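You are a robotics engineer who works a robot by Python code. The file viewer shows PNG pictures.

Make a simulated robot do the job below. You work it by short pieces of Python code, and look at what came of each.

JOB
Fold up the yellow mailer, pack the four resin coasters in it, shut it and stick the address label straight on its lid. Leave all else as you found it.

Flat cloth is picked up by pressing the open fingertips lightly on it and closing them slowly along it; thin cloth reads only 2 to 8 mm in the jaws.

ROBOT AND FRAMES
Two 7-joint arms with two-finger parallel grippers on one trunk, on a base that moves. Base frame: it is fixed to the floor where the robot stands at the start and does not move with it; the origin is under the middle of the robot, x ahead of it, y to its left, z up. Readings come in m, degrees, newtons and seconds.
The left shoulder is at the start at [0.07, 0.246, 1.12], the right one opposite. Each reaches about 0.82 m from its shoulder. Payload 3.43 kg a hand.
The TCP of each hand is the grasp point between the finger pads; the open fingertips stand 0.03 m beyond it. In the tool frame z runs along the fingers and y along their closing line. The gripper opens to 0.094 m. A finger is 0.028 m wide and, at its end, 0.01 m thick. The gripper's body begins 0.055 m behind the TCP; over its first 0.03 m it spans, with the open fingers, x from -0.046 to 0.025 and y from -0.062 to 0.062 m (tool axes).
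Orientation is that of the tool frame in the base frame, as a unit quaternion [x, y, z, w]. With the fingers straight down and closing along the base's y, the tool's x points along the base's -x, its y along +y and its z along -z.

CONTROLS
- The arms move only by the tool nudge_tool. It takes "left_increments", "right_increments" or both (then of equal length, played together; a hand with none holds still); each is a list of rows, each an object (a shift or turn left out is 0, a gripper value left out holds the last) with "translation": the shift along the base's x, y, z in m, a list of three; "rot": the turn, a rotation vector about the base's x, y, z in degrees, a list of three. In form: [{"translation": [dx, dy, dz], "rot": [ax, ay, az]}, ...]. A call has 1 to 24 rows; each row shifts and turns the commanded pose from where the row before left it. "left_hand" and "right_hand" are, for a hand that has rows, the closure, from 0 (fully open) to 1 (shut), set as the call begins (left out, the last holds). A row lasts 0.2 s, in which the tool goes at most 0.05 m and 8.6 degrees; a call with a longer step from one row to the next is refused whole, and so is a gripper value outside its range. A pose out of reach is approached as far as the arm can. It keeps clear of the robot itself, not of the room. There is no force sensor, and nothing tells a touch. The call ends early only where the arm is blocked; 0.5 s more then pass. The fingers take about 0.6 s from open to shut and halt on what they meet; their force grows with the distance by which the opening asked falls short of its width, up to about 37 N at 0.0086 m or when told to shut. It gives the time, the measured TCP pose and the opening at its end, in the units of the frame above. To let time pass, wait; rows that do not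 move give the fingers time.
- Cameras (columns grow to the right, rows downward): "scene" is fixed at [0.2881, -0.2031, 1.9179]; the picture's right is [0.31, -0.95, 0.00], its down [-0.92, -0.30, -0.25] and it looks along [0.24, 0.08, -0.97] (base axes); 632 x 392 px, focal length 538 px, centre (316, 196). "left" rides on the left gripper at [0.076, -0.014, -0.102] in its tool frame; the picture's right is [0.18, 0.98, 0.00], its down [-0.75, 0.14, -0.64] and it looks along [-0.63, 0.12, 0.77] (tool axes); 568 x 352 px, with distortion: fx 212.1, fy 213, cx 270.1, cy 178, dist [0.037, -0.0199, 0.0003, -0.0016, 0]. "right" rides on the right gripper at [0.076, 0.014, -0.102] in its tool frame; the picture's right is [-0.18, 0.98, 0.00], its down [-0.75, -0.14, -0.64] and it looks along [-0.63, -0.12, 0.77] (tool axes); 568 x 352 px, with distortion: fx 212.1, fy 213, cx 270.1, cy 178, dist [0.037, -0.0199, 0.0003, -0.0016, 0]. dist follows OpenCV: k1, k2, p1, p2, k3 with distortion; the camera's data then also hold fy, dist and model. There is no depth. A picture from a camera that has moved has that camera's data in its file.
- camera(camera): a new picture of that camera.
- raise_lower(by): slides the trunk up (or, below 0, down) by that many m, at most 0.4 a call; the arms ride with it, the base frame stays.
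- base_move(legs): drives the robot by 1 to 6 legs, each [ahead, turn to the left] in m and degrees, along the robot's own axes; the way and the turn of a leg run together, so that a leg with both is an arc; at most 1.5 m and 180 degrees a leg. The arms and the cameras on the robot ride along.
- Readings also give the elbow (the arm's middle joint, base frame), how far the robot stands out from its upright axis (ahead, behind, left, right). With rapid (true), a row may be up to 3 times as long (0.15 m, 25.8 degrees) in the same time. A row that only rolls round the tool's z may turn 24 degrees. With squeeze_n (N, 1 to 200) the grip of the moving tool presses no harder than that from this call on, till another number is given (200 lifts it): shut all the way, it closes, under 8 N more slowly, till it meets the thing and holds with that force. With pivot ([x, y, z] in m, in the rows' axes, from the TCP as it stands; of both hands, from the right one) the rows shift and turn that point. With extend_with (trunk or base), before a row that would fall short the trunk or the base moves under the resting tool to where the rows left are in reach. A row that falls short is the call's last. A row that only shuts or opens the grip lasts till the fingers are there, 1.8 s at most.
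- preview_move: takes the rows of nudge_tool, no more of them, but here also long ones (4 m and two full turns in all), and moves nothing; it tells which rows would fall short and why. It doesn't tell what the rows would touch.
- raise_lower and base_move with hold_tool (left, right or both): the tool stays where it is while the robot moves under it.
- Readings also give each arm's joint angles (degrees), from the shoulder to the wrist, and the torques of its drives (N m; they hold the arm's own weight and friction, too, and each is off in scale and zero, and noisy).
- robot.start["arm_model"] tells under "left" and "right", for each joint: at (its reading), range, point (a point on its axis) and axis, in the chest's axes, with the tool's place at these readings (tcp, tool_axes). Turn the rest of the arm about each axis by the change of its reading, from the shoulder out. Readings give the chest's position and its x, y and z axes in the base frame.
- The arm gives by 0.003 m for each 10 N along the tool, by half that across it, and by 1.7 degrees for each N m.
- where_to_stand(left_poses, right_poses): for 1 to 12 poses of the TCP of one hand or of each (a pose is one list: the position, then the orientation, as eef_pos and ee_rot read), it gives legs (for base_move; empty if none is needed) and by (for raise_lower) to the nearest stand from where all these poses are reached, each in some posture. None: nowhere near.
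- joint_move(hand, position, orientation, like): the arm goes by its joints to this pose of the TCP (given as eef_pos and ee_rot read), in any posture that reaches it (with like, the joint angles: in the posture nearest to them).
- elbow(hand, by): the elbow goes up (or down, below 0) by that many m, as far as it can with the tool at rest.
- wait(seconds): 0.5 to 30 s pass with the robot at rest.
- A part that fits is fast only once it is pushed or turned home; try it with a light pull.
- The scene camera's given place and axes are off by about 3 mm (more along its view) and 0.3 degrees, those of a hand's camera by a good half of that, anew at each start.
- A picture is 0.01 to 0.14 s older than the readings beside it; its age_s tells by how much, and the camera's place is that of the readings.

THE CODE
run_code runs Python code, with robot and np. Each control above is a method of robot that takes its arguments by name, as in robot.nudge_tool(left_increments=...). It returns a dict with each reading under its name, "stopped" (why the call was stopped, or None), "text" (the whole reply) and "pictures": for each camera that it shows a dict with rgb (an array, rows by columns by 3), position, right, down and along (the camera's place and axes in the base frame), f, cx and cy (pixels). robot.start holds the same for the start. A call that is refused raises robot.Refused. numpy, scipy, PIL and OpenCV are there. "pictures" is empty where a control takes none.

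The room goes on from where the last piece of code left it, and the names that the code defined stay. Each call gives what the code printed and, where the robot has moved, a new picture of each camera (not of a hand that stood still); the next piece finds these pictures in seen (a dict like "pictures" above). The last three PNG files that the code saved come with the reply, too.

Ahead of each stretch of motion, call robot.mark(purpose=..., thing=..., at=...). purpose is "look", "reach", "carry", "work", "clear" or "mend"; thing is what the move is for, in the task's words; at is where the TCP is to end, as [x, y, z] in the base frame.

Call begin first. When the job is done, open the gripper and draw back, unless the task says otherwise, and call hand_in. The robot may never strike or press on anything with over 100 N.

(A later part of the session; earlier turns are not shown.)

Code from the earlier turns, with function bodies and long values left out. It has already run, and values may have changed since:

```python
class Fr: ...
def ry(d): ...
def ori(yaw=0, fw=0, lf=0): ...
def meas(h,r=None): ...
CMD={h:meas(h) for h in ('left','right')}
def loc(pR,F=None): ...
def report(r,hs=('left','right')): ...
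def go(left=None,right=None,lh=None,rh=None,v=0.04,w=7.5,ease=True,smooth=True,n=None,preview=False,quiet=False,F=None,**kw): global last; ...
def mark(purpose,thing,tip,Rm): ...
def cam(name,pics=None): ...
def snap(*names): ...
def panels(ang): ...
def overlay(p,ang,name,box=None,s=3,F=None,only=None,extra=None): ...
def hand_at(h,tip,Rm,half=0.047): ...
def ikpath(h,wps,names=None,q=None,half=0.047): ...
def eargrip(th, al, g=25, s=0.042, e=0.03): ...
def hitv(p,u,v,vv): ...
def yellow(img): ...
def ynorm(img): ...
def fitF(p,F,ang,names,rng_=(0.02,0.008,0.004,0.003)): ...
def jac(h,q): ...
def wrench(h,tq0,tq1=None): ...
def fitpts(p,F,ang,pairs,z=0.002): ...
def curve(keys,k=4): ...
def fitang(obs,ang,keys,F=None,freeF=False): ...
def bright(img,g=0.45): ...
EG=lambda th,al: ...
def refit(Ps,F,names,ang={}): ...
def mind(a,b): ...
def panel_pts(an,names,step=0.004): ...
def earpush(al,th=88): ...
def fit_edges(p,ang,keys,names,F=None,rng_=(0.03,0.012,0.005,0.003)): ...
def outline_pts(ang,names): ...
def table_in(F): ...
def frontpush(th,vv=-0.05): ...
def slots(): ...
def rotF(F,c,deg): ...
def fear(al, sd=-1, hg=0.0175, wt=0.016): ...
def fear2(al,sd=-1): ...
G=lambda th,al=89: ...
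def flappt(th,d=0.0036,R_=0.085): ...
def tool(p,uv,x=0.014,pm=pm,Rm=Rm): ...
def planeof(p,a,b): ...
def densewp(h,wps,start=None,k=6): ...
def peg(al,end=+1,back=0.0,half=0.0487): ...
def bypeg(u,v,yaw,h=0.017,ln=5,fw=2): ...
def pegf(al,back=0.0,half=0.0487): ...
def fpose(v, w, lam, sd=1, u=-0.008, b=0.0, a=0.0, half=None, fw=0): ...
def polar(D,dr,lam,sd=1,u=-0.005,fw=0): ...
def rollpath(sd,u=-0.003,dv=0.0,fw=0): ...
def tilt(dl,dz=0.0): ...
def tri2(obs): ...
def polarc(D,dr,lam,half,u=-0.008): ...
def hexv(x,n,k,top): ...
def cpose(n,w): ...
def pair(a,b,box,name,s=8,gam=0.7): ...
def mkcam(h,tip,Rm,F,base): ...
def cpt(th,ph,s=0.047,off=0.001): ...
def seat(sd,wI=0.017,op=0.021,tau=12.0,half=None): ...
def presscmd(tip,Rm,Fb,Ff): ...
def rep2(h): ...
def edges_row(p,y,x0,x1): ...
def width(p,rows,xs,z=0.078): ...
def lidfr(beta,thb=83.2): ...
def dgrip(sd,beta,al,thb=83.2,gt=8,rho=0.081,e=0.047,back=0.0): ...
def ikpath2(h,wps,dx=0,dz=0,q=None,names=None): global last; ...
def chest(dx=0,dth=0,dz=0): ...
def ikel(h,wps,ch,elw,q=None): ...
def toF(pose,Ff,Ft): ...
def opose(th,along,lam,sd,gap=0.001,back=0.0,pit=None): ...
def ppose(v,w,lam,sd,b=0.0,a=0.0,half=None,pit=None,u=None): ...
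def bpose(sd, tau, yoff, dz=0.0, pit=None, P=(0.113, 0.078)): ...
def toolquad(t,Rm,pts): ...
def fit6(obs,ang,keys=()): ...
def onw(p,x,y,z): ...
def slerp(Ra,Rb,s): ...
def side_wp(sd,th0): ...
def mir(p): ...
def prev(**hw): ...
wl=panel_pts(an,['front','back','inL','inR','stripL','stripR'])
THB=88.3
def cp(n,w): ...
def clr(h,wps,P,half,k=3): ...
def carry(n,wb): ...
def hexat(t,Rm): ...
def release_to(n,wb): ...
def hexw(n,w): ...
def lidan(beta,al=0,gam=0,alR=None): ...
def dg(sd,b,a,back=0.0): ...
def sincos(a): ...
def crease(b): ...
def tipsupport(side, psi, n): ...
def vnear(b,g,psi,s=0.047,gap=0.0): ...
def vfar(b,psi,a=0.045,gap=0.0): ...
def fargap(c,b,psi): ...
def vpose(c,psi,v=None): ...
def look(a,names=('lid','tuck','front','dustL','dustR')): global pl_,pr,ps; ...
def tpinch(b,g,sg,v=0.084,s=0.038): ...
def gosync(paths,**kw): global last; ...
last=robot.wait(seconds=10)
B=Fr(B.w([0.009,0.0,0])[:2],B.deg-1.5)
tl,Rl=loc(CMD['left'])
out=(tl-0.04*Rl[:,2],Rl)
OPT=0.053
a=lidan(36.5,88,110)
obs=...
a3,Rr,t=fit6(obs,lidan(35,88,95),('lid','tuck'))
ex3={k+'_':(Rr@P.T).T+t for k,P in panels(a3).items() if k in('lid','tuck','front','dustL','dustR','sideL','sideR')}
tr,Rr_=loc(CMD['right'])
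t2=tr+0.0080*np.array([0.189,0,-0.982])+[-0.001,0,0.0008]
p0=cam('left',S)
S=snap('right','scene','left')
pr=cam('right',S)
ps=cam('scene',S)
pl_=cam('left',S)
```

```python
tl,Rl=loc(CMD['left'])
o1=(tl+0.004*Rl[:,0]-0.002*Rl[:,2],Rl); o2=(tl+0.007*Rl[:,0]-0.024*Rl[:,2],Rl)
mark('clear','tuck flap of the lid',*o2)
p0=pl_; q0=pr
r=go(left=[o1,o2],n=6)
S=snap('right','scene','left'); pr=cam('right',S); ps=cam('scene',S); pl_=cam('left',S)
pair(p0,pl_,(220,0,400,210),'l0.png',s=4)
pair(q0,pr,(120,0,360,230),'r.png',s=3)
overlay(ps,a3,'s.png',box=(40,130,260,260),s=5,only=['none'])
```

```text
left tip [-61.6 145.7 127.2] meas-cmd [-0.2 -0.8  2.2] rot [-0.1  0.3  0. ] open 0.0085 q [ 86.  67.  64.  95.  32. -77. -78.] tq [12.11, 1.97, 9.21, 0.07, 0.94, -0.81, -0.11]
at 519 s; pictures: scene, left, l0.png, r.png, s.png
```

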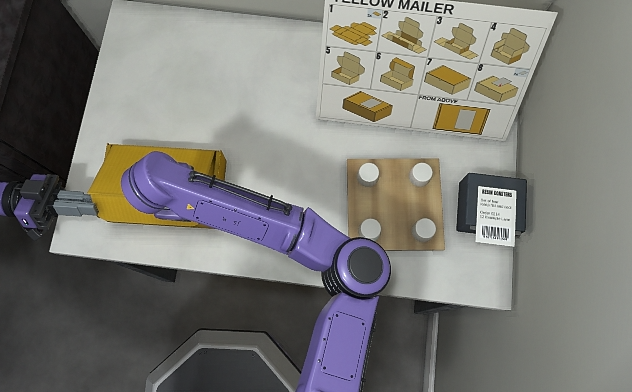

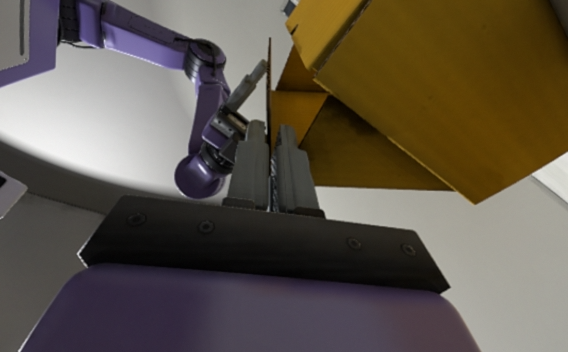

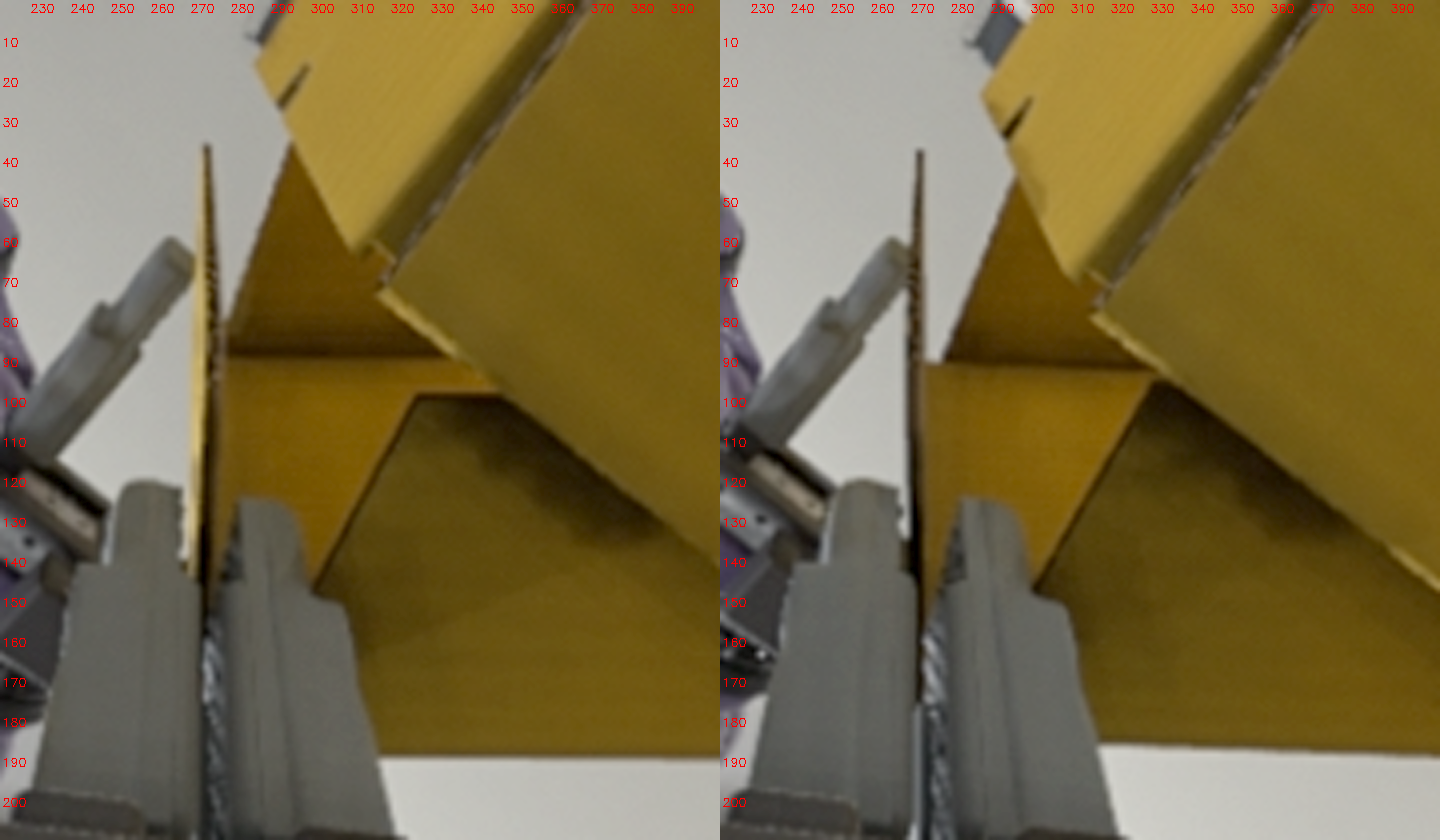

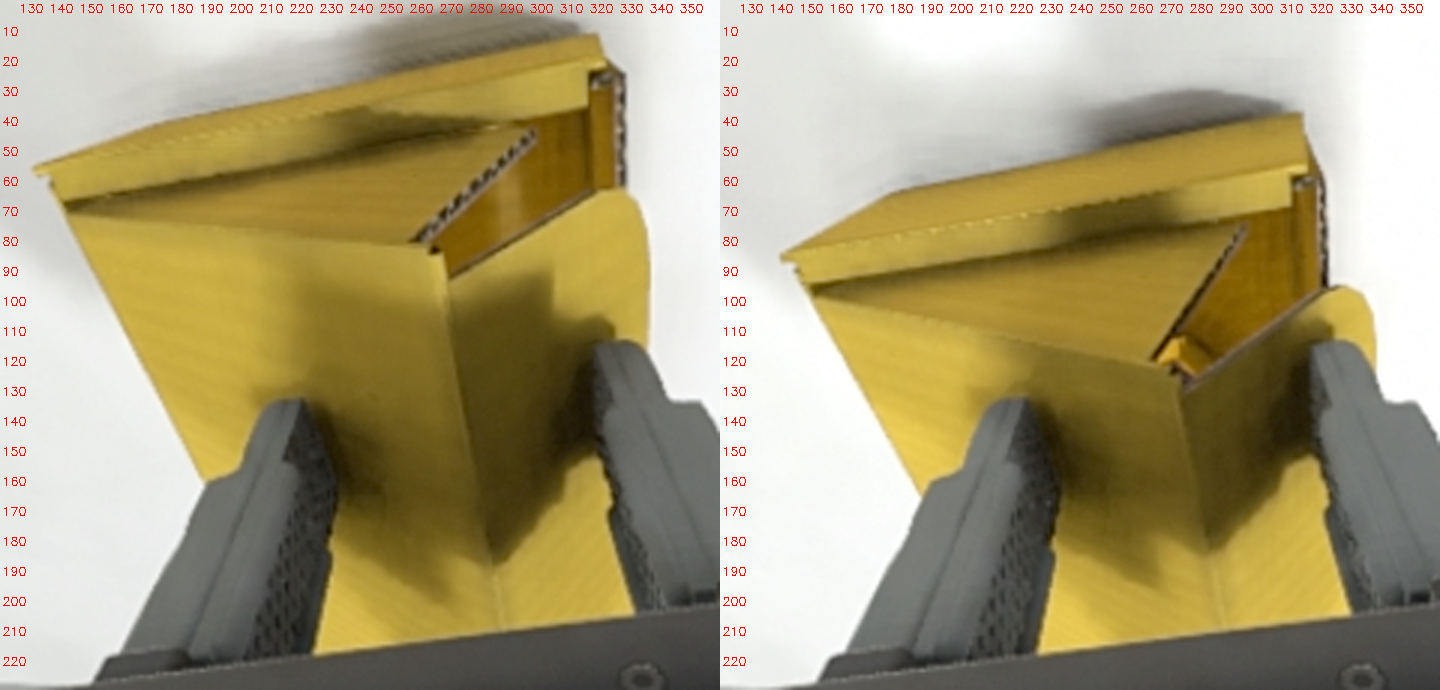

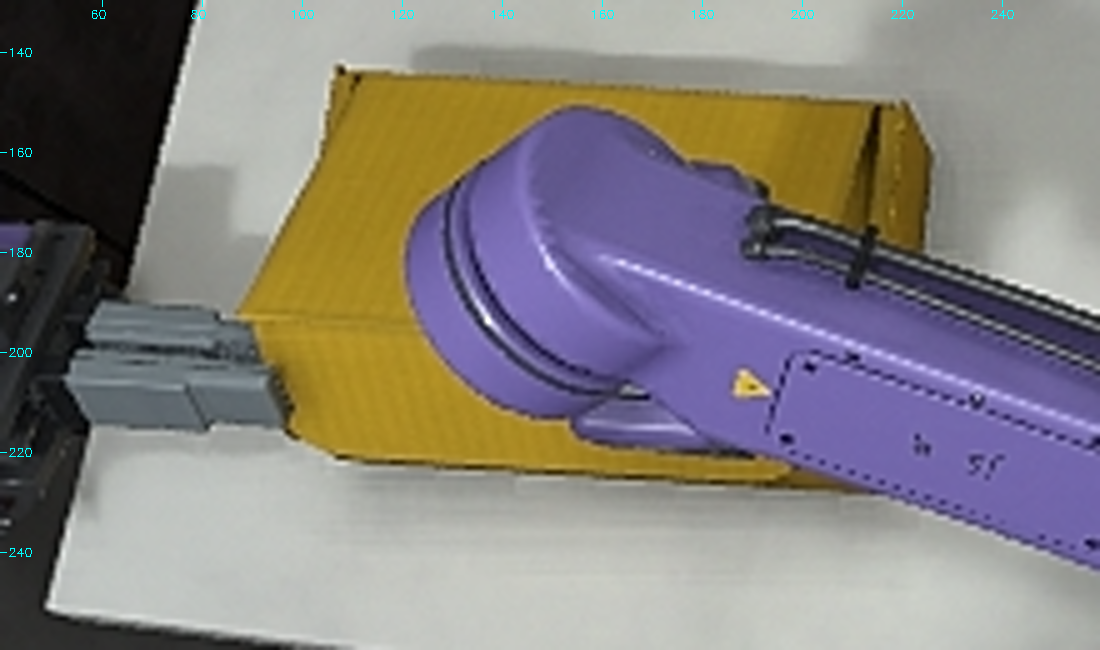

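```python
obs=[(pl_,'sideL',1,(313,79)),(pl_,'sideL',2,(475,204)),(pl_,'front',2,(308,69)),(pl_,'front',1,(285,24)),(pl_,'tuck',3,(269.5,37)),
     (pr,'lid',1,(271,122)),(pr,'sideR',1,(313,56)),(pr,'sideR',0,(313,38)),(pr,'sideR',2,(141,86)),(pr,'lid',0,(150,99)),(pr,'tuck',1,(322,95)),(ps,'sideL',2,(107.5,143.5)),(ps,'sideR',2,(220.5,150)),(ps,'lid',2,(87.5,192.5))]
a3,B4=fitang(obs,lidan(32,88,87),['lid','tuck'],freeF=True)
print('beta',180-THB-a3['lid'])
overlay(pl_,a3,'l.png',s=2,F=B4,only=('lid','tuck','front','dustL','dustR','sideL'))
overlay(pr,a3,'r.png',box=(100,0,420,230),s=3,F=B4,only=('lid','tuck','front','dustR','sideR'))
overlay(ps,a3,'s.png',box=(40,130,260,260),s=5,F=B4,only=('lid','tuck','front','sideL','sideR'))
for h in ('left','right'): print(h,(loc(meas(h),B4)[0]*1000).round(1),(loc(CMD[h],B4)[0]*1000).round(1))
print((panels(a3)['tuck']*1000).round(1))
```

```text
{'lid': 61.8, 'tuck': 82.5} res [-1.1 -0.  -4.  -0.8 -0.1  3.4  1.3  2.9 -0.4  1.1 -0.3 -1.9  1.4  1.   0.4  0.4  2.6  1.5 -1.2  0.6 -0.4 -0.1 -0.8 -0.4 -1.1 -0.8 -0.   0.2] (array([0.0081, 0.0558, 0.    ]), np.float64(14.614590379328323))
beta 29.88903822980322
left [-65.9  92.7 127.2] [-65.6  93.5 124.9]
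right [-41.6 -79.7 124.4] [-40.5 -79.9 121.9]
[[ -49.7 -101.   148.7]
 [ -77.9 -101.   111.7]
 [ -86.4  -96.   100.6]
 [ -90.7  -81.    95. ]
 [ -90.7   81.    95. ]
 [ -86.4   96.   100.6]
 [ -77.9  101.   111.7]
 [ -49.7  101.   148.7]]
at 519 s; pictures: l.png, r.png, s.png
```

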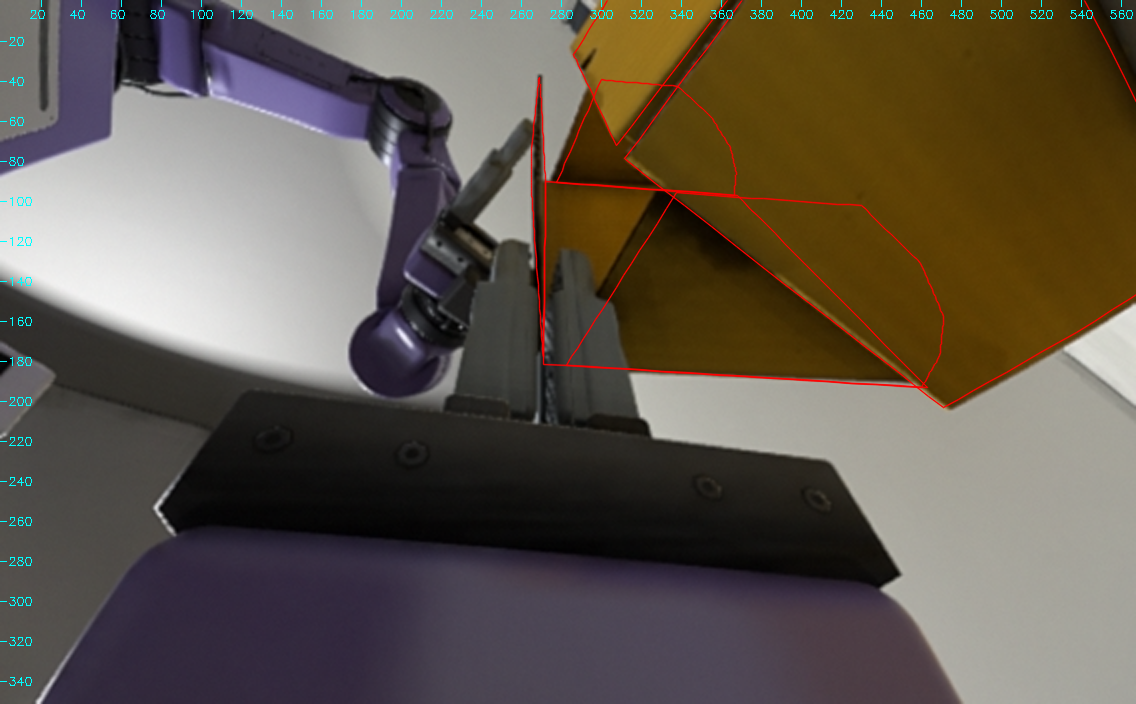

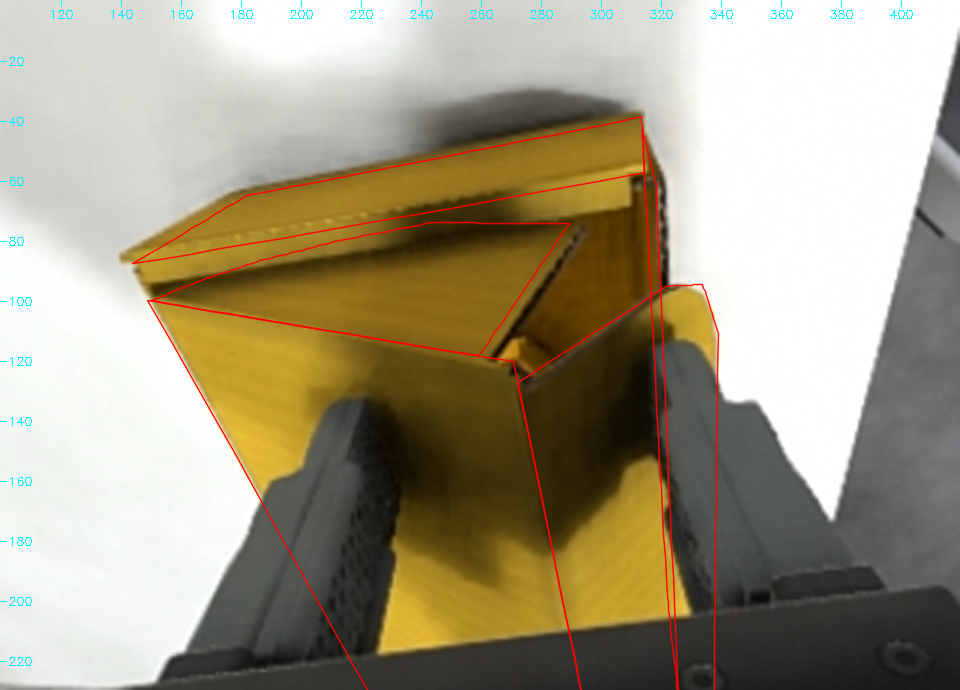

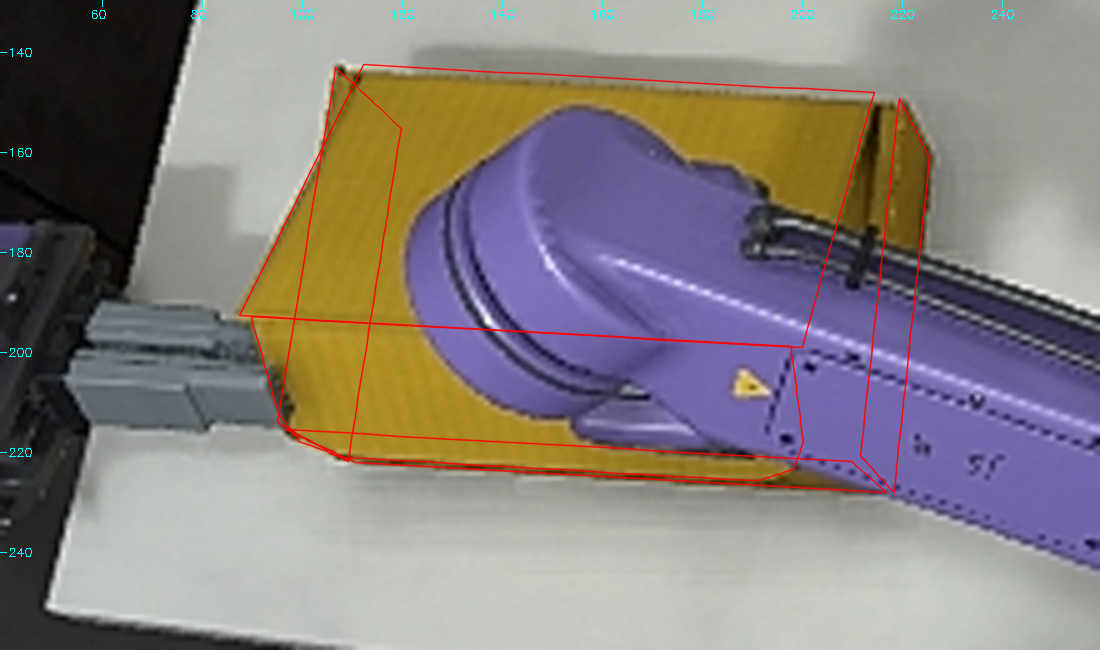

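```python
B=B4; HU=0.0768; VT=-0.02; OPT=0.062; HT=(OPT+0.0017)/2
tl,Rl=loc(CMD['left']); tr,Rr_=loc(CMD['right'])
print('left hand angle',np.degrees(np.arctan2(Rl[2,0],-Rl[0,0])))
N=16; tt=np.linspace(0,1,N+1)[1:]; ee=0.6*(tt*tt*(3-2*tt))+0.4*tt
b0,b1=29.9,39.0; Ls=[];Rs=[];chk=[]
off0=tl-tpinch(b0,82.5,1,v=tl[1],s=0.028)[0]
for i,e in enumerate(ee):
    el=np.clip((e-0.08)/0.92,0,1)
    b=b0+(b1-b0)*el; ph=-67.5+(-9+67.5)*el; tw=15*(1-np.clip((el-0.55)/0.45,0,1)); g=b-(ph+tw)
    Ls.append((tpinch(b,g,1,v=tl[1],s=0.028+0.005*el)[0]+off0*(1-el),ry(ph+67.5)@Rl))
    gr=82.5+(44-82.5)*min(1,e*1.15); p=8.3+(22-8.3)*min(1,e*1.5); gap=0.009*min(1,e*12)
    c=vnear(b,min(gr,g),p,s=0.046,gap=gap); v=tr[1]+(VT-tr[1])*np.clip((e-0.1)/0.9,0,1)
    Rs.append((vpose(c,p,v)[0],slerp(Rr_,ori(90,-22,0),min(1,e*1.5)))); chk.append(round(float(fargap(c,b,p)[0])*1000,1))
print(off0,chk); print((tr*1000).round(1),[(q[0]*1000).round(0).tolist() for q in Rs[:5]])
print('end angle',np.degrees(np.arctan2(Ls[-1][1][2,0],-Ls[-1][1][0,0])))
print(min(mind(hand_at('left',*l,0.004),hand_at('right',*q,HT)) for l,q in zip(Ls,Rs)))
prev(left=Ls,right=Rs)
```

```text
left hand angle -67.00250895490915
[ 0.0011  0.     -0.0016] [-5.2, -3.0, -0.5, 2.2, 5.4, 8.8, 12.4, 16.5, 20.8, 27.7, 30.6, 33.3, 35.8, 36.2, 36.5, 36.7]
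[-40.5 -79.9 121.9] [[-50.0, -80.0, 120.0], [-55.0, -80.0, 125.0], [-56.0, -78.0, 129.0], [-57.0, -74.0, 134.0], [-58.0, -69.0, 139.0]]
end angle -8.502508954909162
0.0997672029058122
every row is in reach
at 519 s; pictures: scene
```

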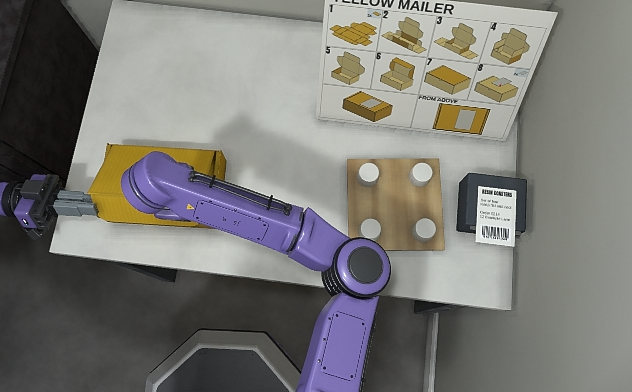

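```python
Rs=[];chk=[]
for i,e in enumerate(ee):
    el=np.clip((e-0.08)/0.92,0,1); b=b0+(b1-b0)*el; ph=-67.5+58.5*el; tw=15*(1-np.clip((el-0.55)/0.45,0,1)); g=b-(ph+tw)
    gr=82.5+(44-82.5)*min(1,e*1.15); p=8.3+(22-8.3)*min(1,e*1.5); gap=0.008*min(1,e*8)
    c=vnear(b,min(gr,g),p,s=0.038+0.008*e,gap=gap); up=np.array([-np.sin(np.radians(p)),np.cos(np.radians(p))])
    while fargap(c,b,p)[0]<min(0.007,0.0025*(i+1)): c=c+0.0005*up
    v=tr[1]+(VT-tr[1])*np.clip((e-0.1)/0.9,0,1)
    Rs.append((vpose(c,p,v)[0],slerp(Rr_,ori(90,-22,0),min(1,e*1.5)))); chk.append(round(float(fargap(c,b,p)[0])*1000,1))
print(chk,[(q[0]*1000).round(0).tolist() for q in Rs])
mark('mend','tuck flap of the lid',*Ls[-1])
r=gosync({'left':Ls,'right':Rs})
S=snap('right','scene','left'); pr=cam('right',S); ps=cam('scene',S); pl_=cam('left',S)
a=lidan(39,88,48)
overlay(pl_,a,'l.png',box=(160,0,440,230),s=4,only=('lid','tuck','front'))
overlay(pr,a,'r.png',box=(100,0,420,230),s=3,only=('lid','tuck','front'))
overlay(ps,a,'s.png',box=(40,130,260,260),s=5,only=('lid','tuck','front','sideL','sideR'))
```

```text
[2.6, 5.2, 7.1, 8.2, 10.6, 13.3, 16.2, 19.5, 23.0, 29.3, 31.6, 33.8, 35.8, 35.9, 35.9, 36.0] [[-44.0, -80.0, 126.0], [-48.0, -80.0, 131.0], [-51.0, -78.0, 135.0], [-52.0, -74.0, 138.0], [-52.0, -69.0, 142.0], [-53.0, -64.0, 147.0], [-54.0, -59.0, 152.0], [-54.0, -53.0, 158.0], [-55.0, -48.0, 164.0], [-50.0, -43.0, 171.0], [-50.0, -38.0, 175.0], [-49.0, -33.0, 180.0], [-48.0, -29.0, 184.0], [-48.0, -25.0, 185.0], [-47.0, -22.0, 186.0], [-47.0, -20.0, 187.0]]
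max step 5.14781122622283 0.008797603554260623
left tip [-70.   93.3 164.3] meas-cmd [-0.8 -0.1  1.6] rot [-0.   0.2  0.1] open 0.0074 q [ 96.  69.  57. 100.  34. -76. -18.] tq [10.85, -0.84, 9.19, 0.54, 0.63, -0.43, -0.03]
right tip [-47.2 -21.7 188.6] meas-cmd [-0.1 -1.7  1.3] rot [-0.2  0.2 -0.1] open 0.0614 q [ 87.  11. 105.  99.  20. 129. 127.] tq [14.55, -0.64, 9.01, 0.23, -0.42, -0.29, 0.06]
at 523 s; pictures: scene, right, left, l.png, r.png, s.png
```

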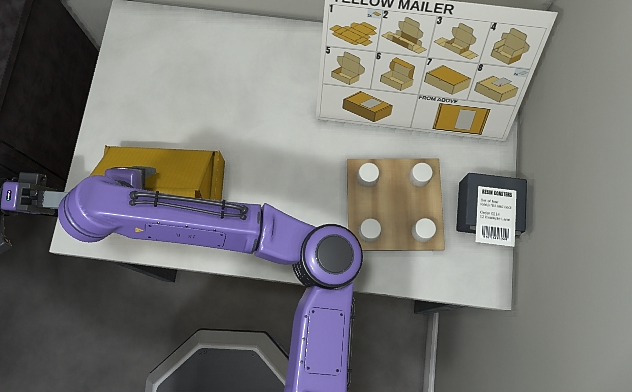

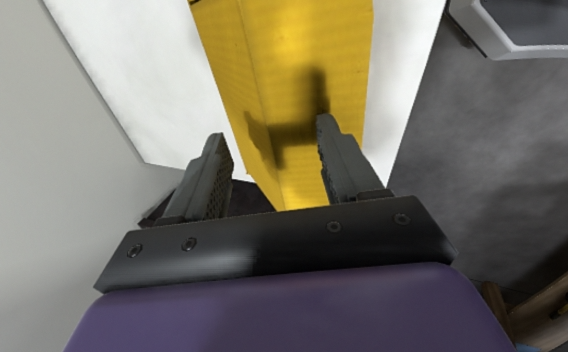

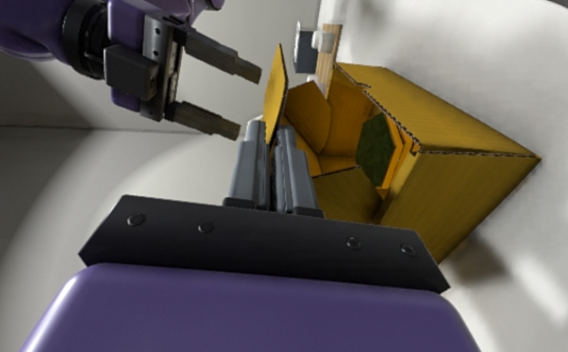

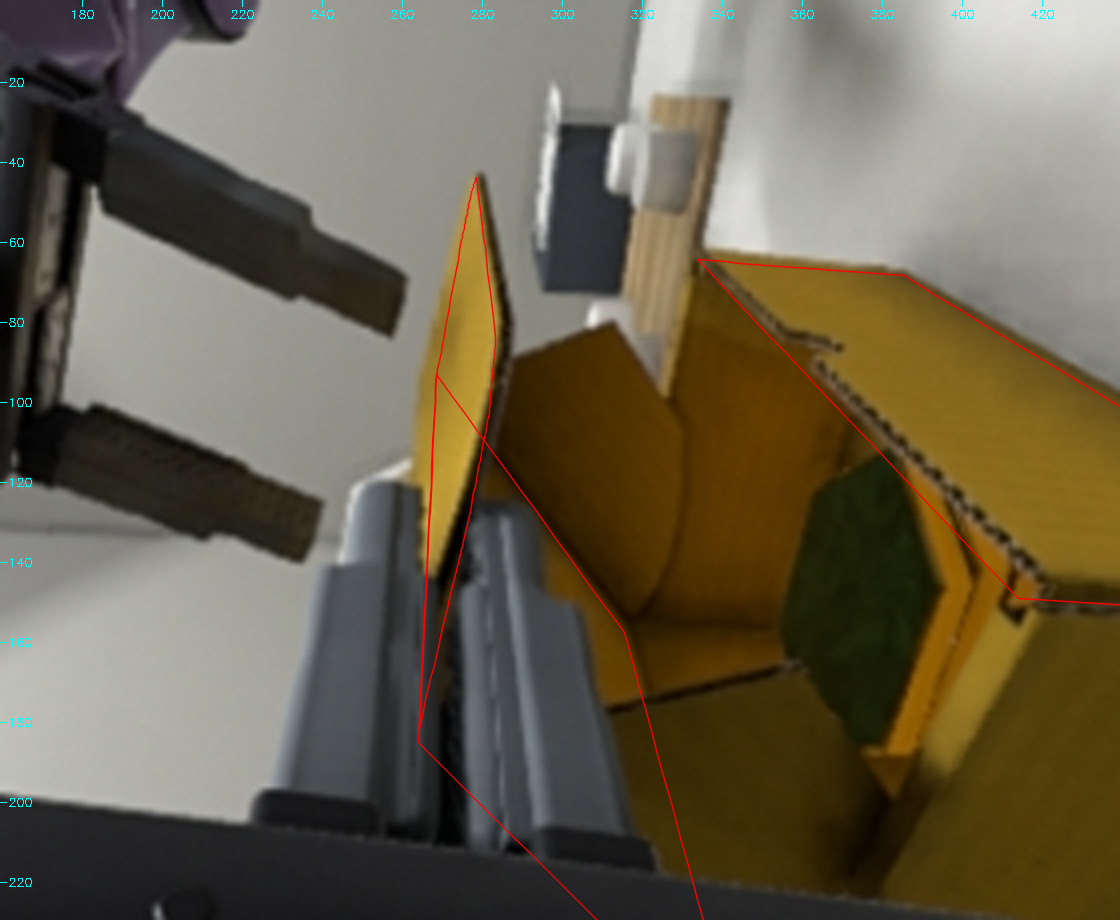

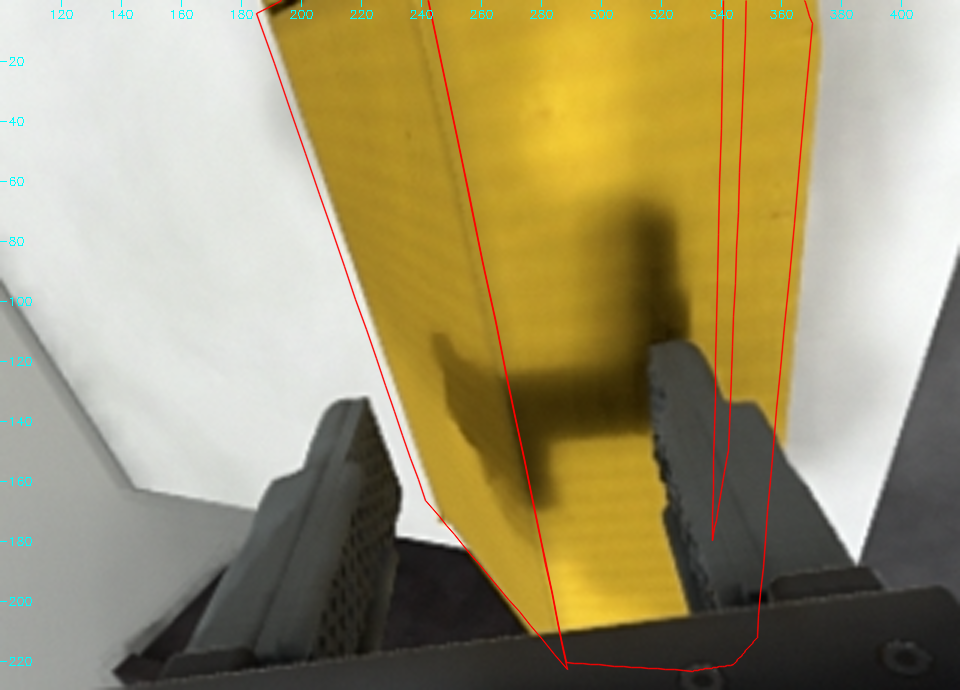

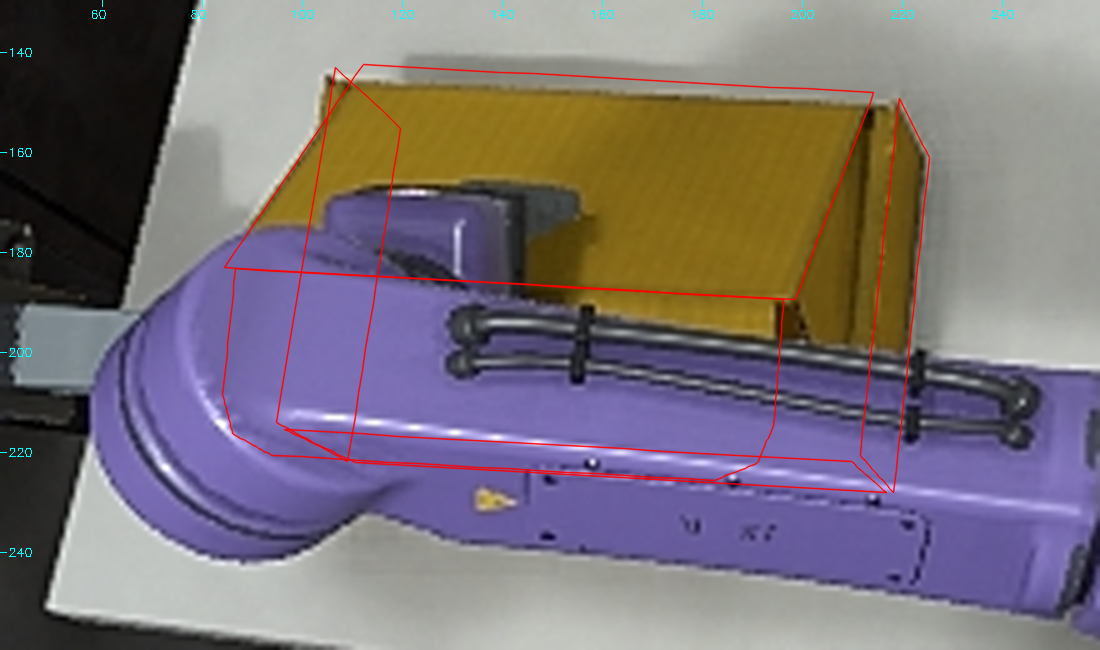

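```python
tl,Rl=loc(CMD['left'])
mark('clear','tuck flap of the lid',tl+[0,0.035,0],Rl)
r=go(left=[(tl,Rl)],n=1,lh=1-30/94)
p0=pl_
S=snap('right','scene','left'); pr=cam('right',S); ps=cam('scene',S); pl_=cam('left',S)
pair(p0,pl_,(220,20,380,210),'l0.png',s=4)
overlay(pl_,a,'l.png',s=2,only=['none'])
overlay(pr,a,'r.png',box=(100,0,420,230),s=3,only=('lid','tuck','front'))
```

```text
left tip [-69.9  93.6 164.1] meas-cmd [-0.6  0.1  1.4] rot [-0.   0.2  0.1] open 0.0297 q [ 96.  69.  57. 100.  34. -76. -18.] tq [10.94, -1.68, 8.85, 0.41, 0.68, -0.37, -0.06]
at 523 s; pictures: scene, left, l0.png, l.png, r.png
```

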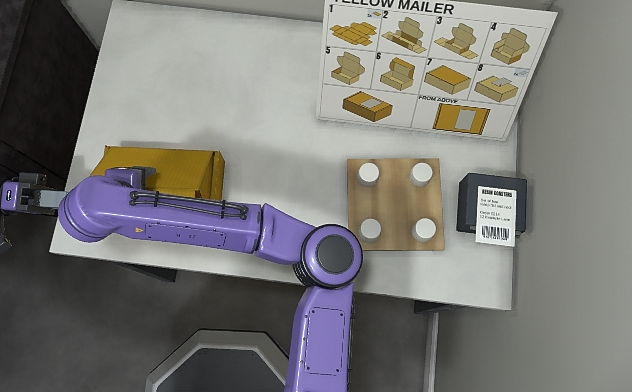

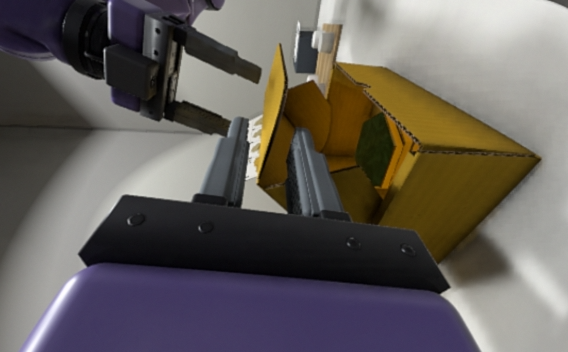

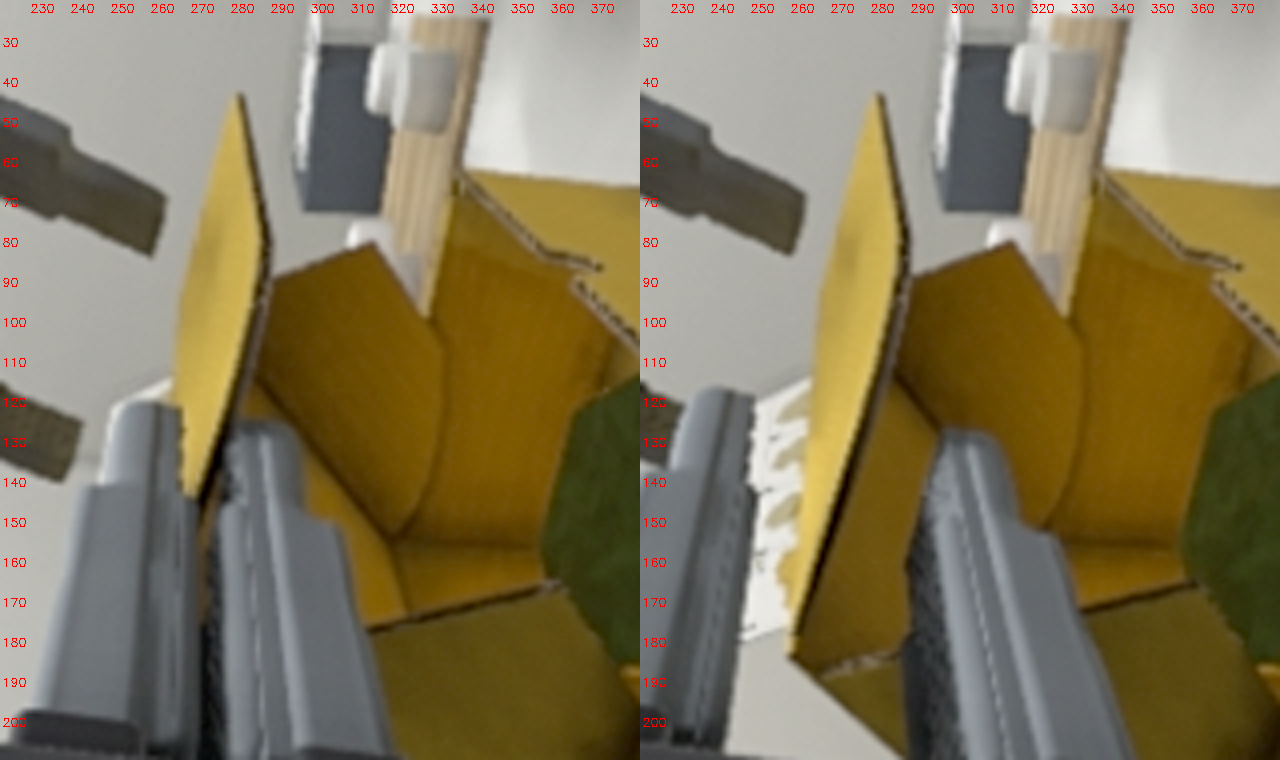

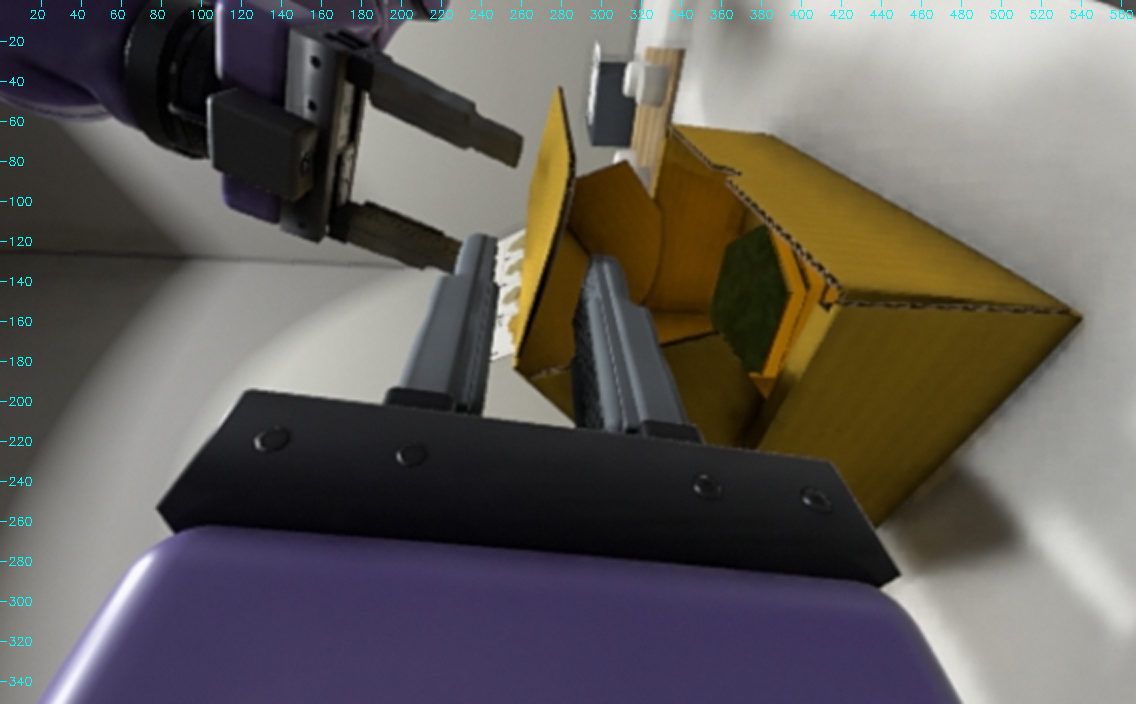

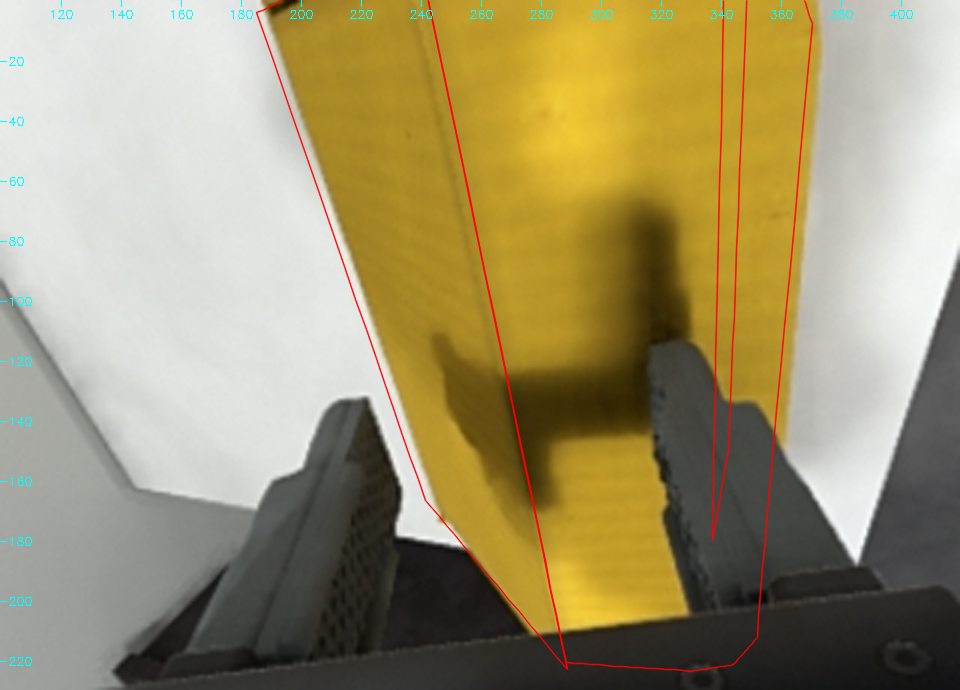

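```python
obs=[(pl_,'sideL',1,(418,153)),(pl_,'sideL',0,(539,158)),(pl_,'front',1,(335,62.5)),(pl_,'front',0,(385,66.5)),(pl_,'tuck',3,(279.3,43)),(pl_,'lid',2,(257.5,183)),(pl_,'tuck',4,(286.5,80)),
     (pr,'lid',3,(246,173)),(ps,'sideL',2,(105.5,145.5)),(ps,'sideR',2,(218.7,150.3)),(ps,'lid',1,(198.5,189.5))]
a3,B4=fitang(obs,lidan(39,88,54),['lid','tuck'],freeF=True)
print('beta',180-THB-a3['lid'])
overlay(pl_,a3,'l.png',s=2,F=B4,only=('lid','tuck','front','dustL','sideL','stripL'))
overlay(pr,a3,'r.png',box=(100,0,420,230),s=3,F=B4,only=('lid','tuck','front'))
overlay(ps,a3,'s.png',box=(40,130,260,260),s=5,F=B4,only=('lid','tuck','front','sideL','sideR'))
for h in ('left','right'): print(h,(loc(meas(h),B4)[0]*1000).round(1),(loc(CMD[h],B4)[0]*1000).round(1))
```

```text
{'lid': 51.7, 'tuck': 51.9} res [-0.1 -1.8  1.7 -1.7 -0.6  0.3  1.5  0.4  0.4  0.6  3.8  1.3 -0.8  1.8 -2.3 -5.2 -0.5 -0.7 -0.8 -0.1 -1.3 -0. ] (array([-0.003 ,  0.0023,  0.    ]), np.float64(15.02320802086724))
beta 39.98882211808045
left [-66.2  91.8 164.1] [-65.6  91.7 162.7]
right [-44.3 -23.8 188.6] [-44.2 -22.  187.3]
at 523 s; pictures: l.png, r.png, s.png
```

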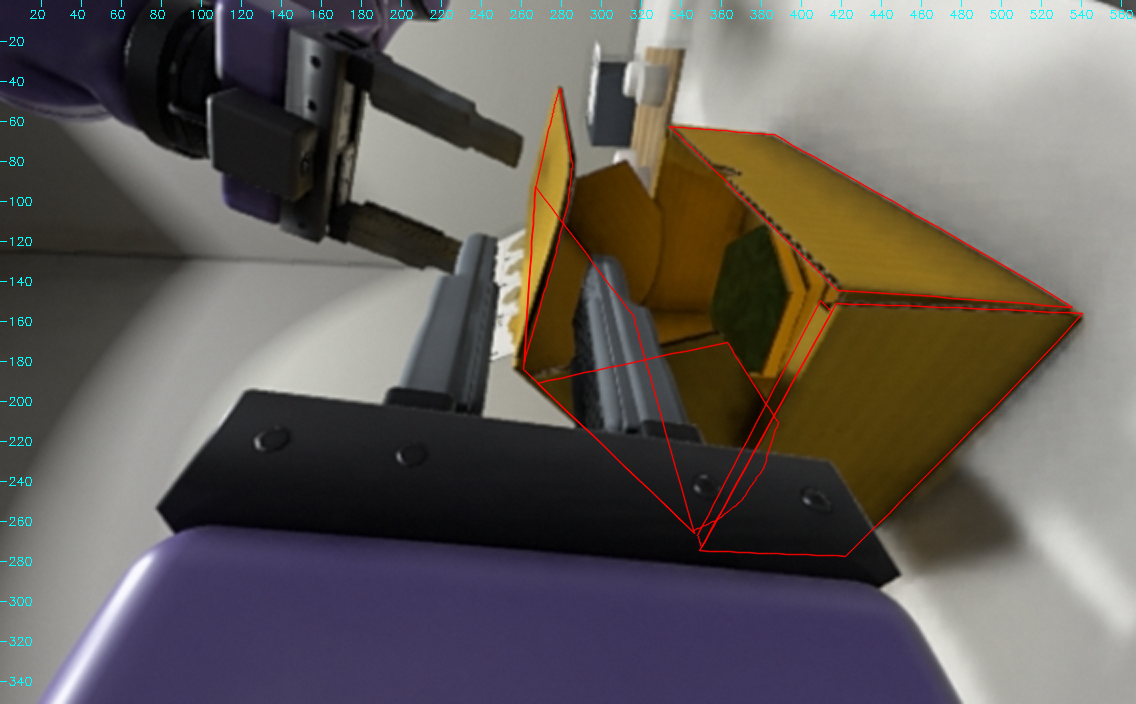

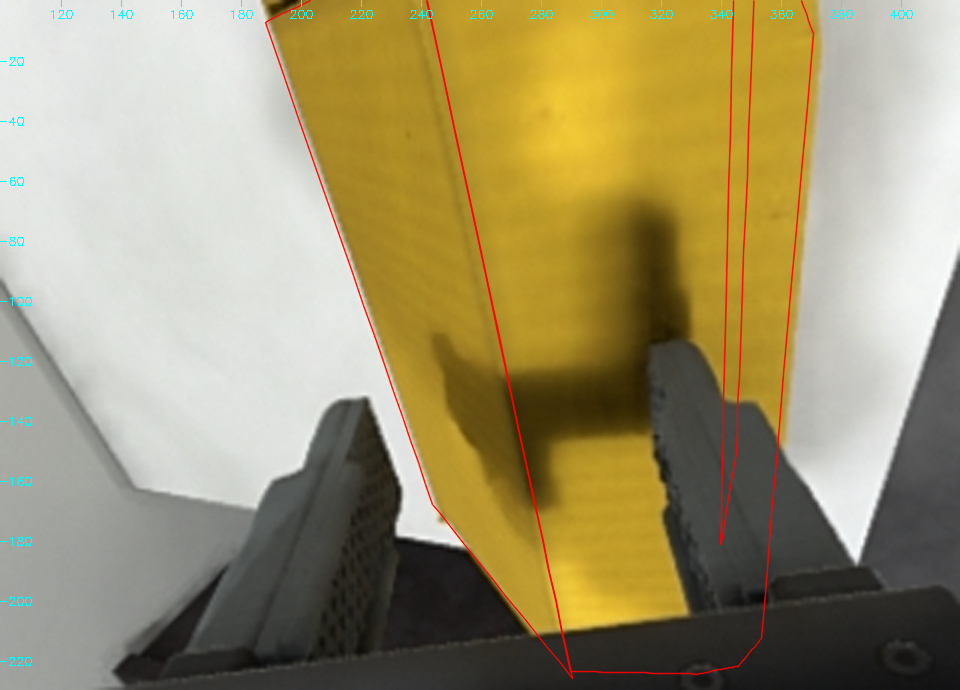

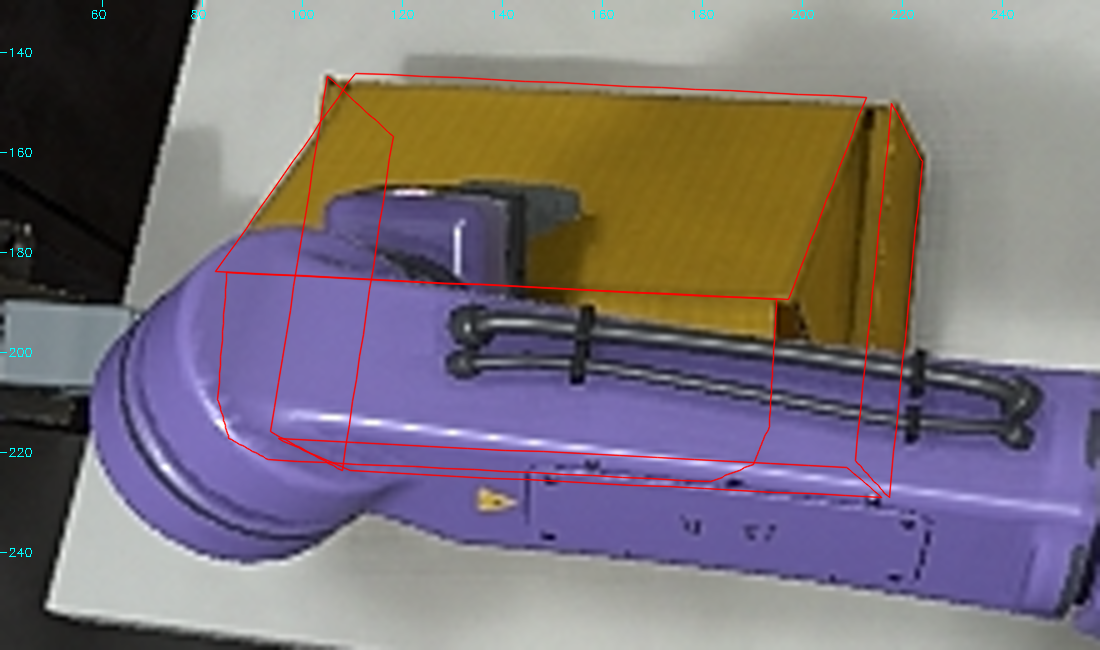

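```python
B=B4
tl,Rl=loc(CMD['left']); RB=ori(-90,0,13)
hov=(np.array([0.0,0.1240,0.083]),RB)
wq=[(tl+[0,0.022,0],Rl),(tl+[0.004,0.048,-0.002],slerp(Rl,RB,0.08)),(np.array([-0.03,0.165,0.135]),slerp(Rl,RB,0.6)),(np.array([-0.003,0.140,0.105]),RB),hov]
lpL=np.vstack([panel_pts(lidan(40,88,52),['lid','tuck','dustL']),wl])
cl=clr('left',wq,lpL,0.016,k=4); print(cl); cl2=clr('left',wq,lpL,0.039,k=4); print(cl2)
print(min(clr('left',wq,hand_at('right',*loc(CMD['right']),HT),0.039))); prev(left=wq)
mark('reach','left side wall of the yellow mailer',*hov)
r=go(left=wq[:2],v=0.02,quiet=True)
r=go(left=wq[2:],v=0.03,lh=1-76/94)
S=snap('right','scene','left'); pr=cam('right',S); ps=cam('scene',S); pl_=cam('left',S)
overlay(pl_,a3,'l.png',box=(120,40,440,230),s=4,only=('lid','tuck','front','dustL','sideL','stripL'))
overlay(ps,a3,'s.png',box=(40,100,260,260),s=5,only=('lid','tuck','front','stripL','sideR'))
```

```text
[0.01, 0.01, 0.009, 0.012, 0.016, 0.021, 0.027, 0.034, 0.037, 0.039, 0.041, 0.045, 0.036, 0.03, 0.025, 0.02, 0.016, 0.012, 0.007, 0.003]
[0.002, 0.005, 0.002, 0.006, 0.013, 0.02, 0.027, 0.034, 0.042, 0.042, 0.041, 0.043, 0.038, 0.03, 0.023, 0.019, 0.015, 0.011, 0.007, 0.003]
0.09
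every row is in reach
left tip [  1.  123.8  85.4] meas-cmd [ 1.  -0.2  2.4] rot [-0.  -0.2 -0. ] open 0.0763 q [112.  48.  59.  97. -45. -77. -29.] tq [14.14, -1.74, 9.28, -1.52, -0.02, 0.0, -0.11]
at 528 s; pictures: scene, left, l.png, s.png
```

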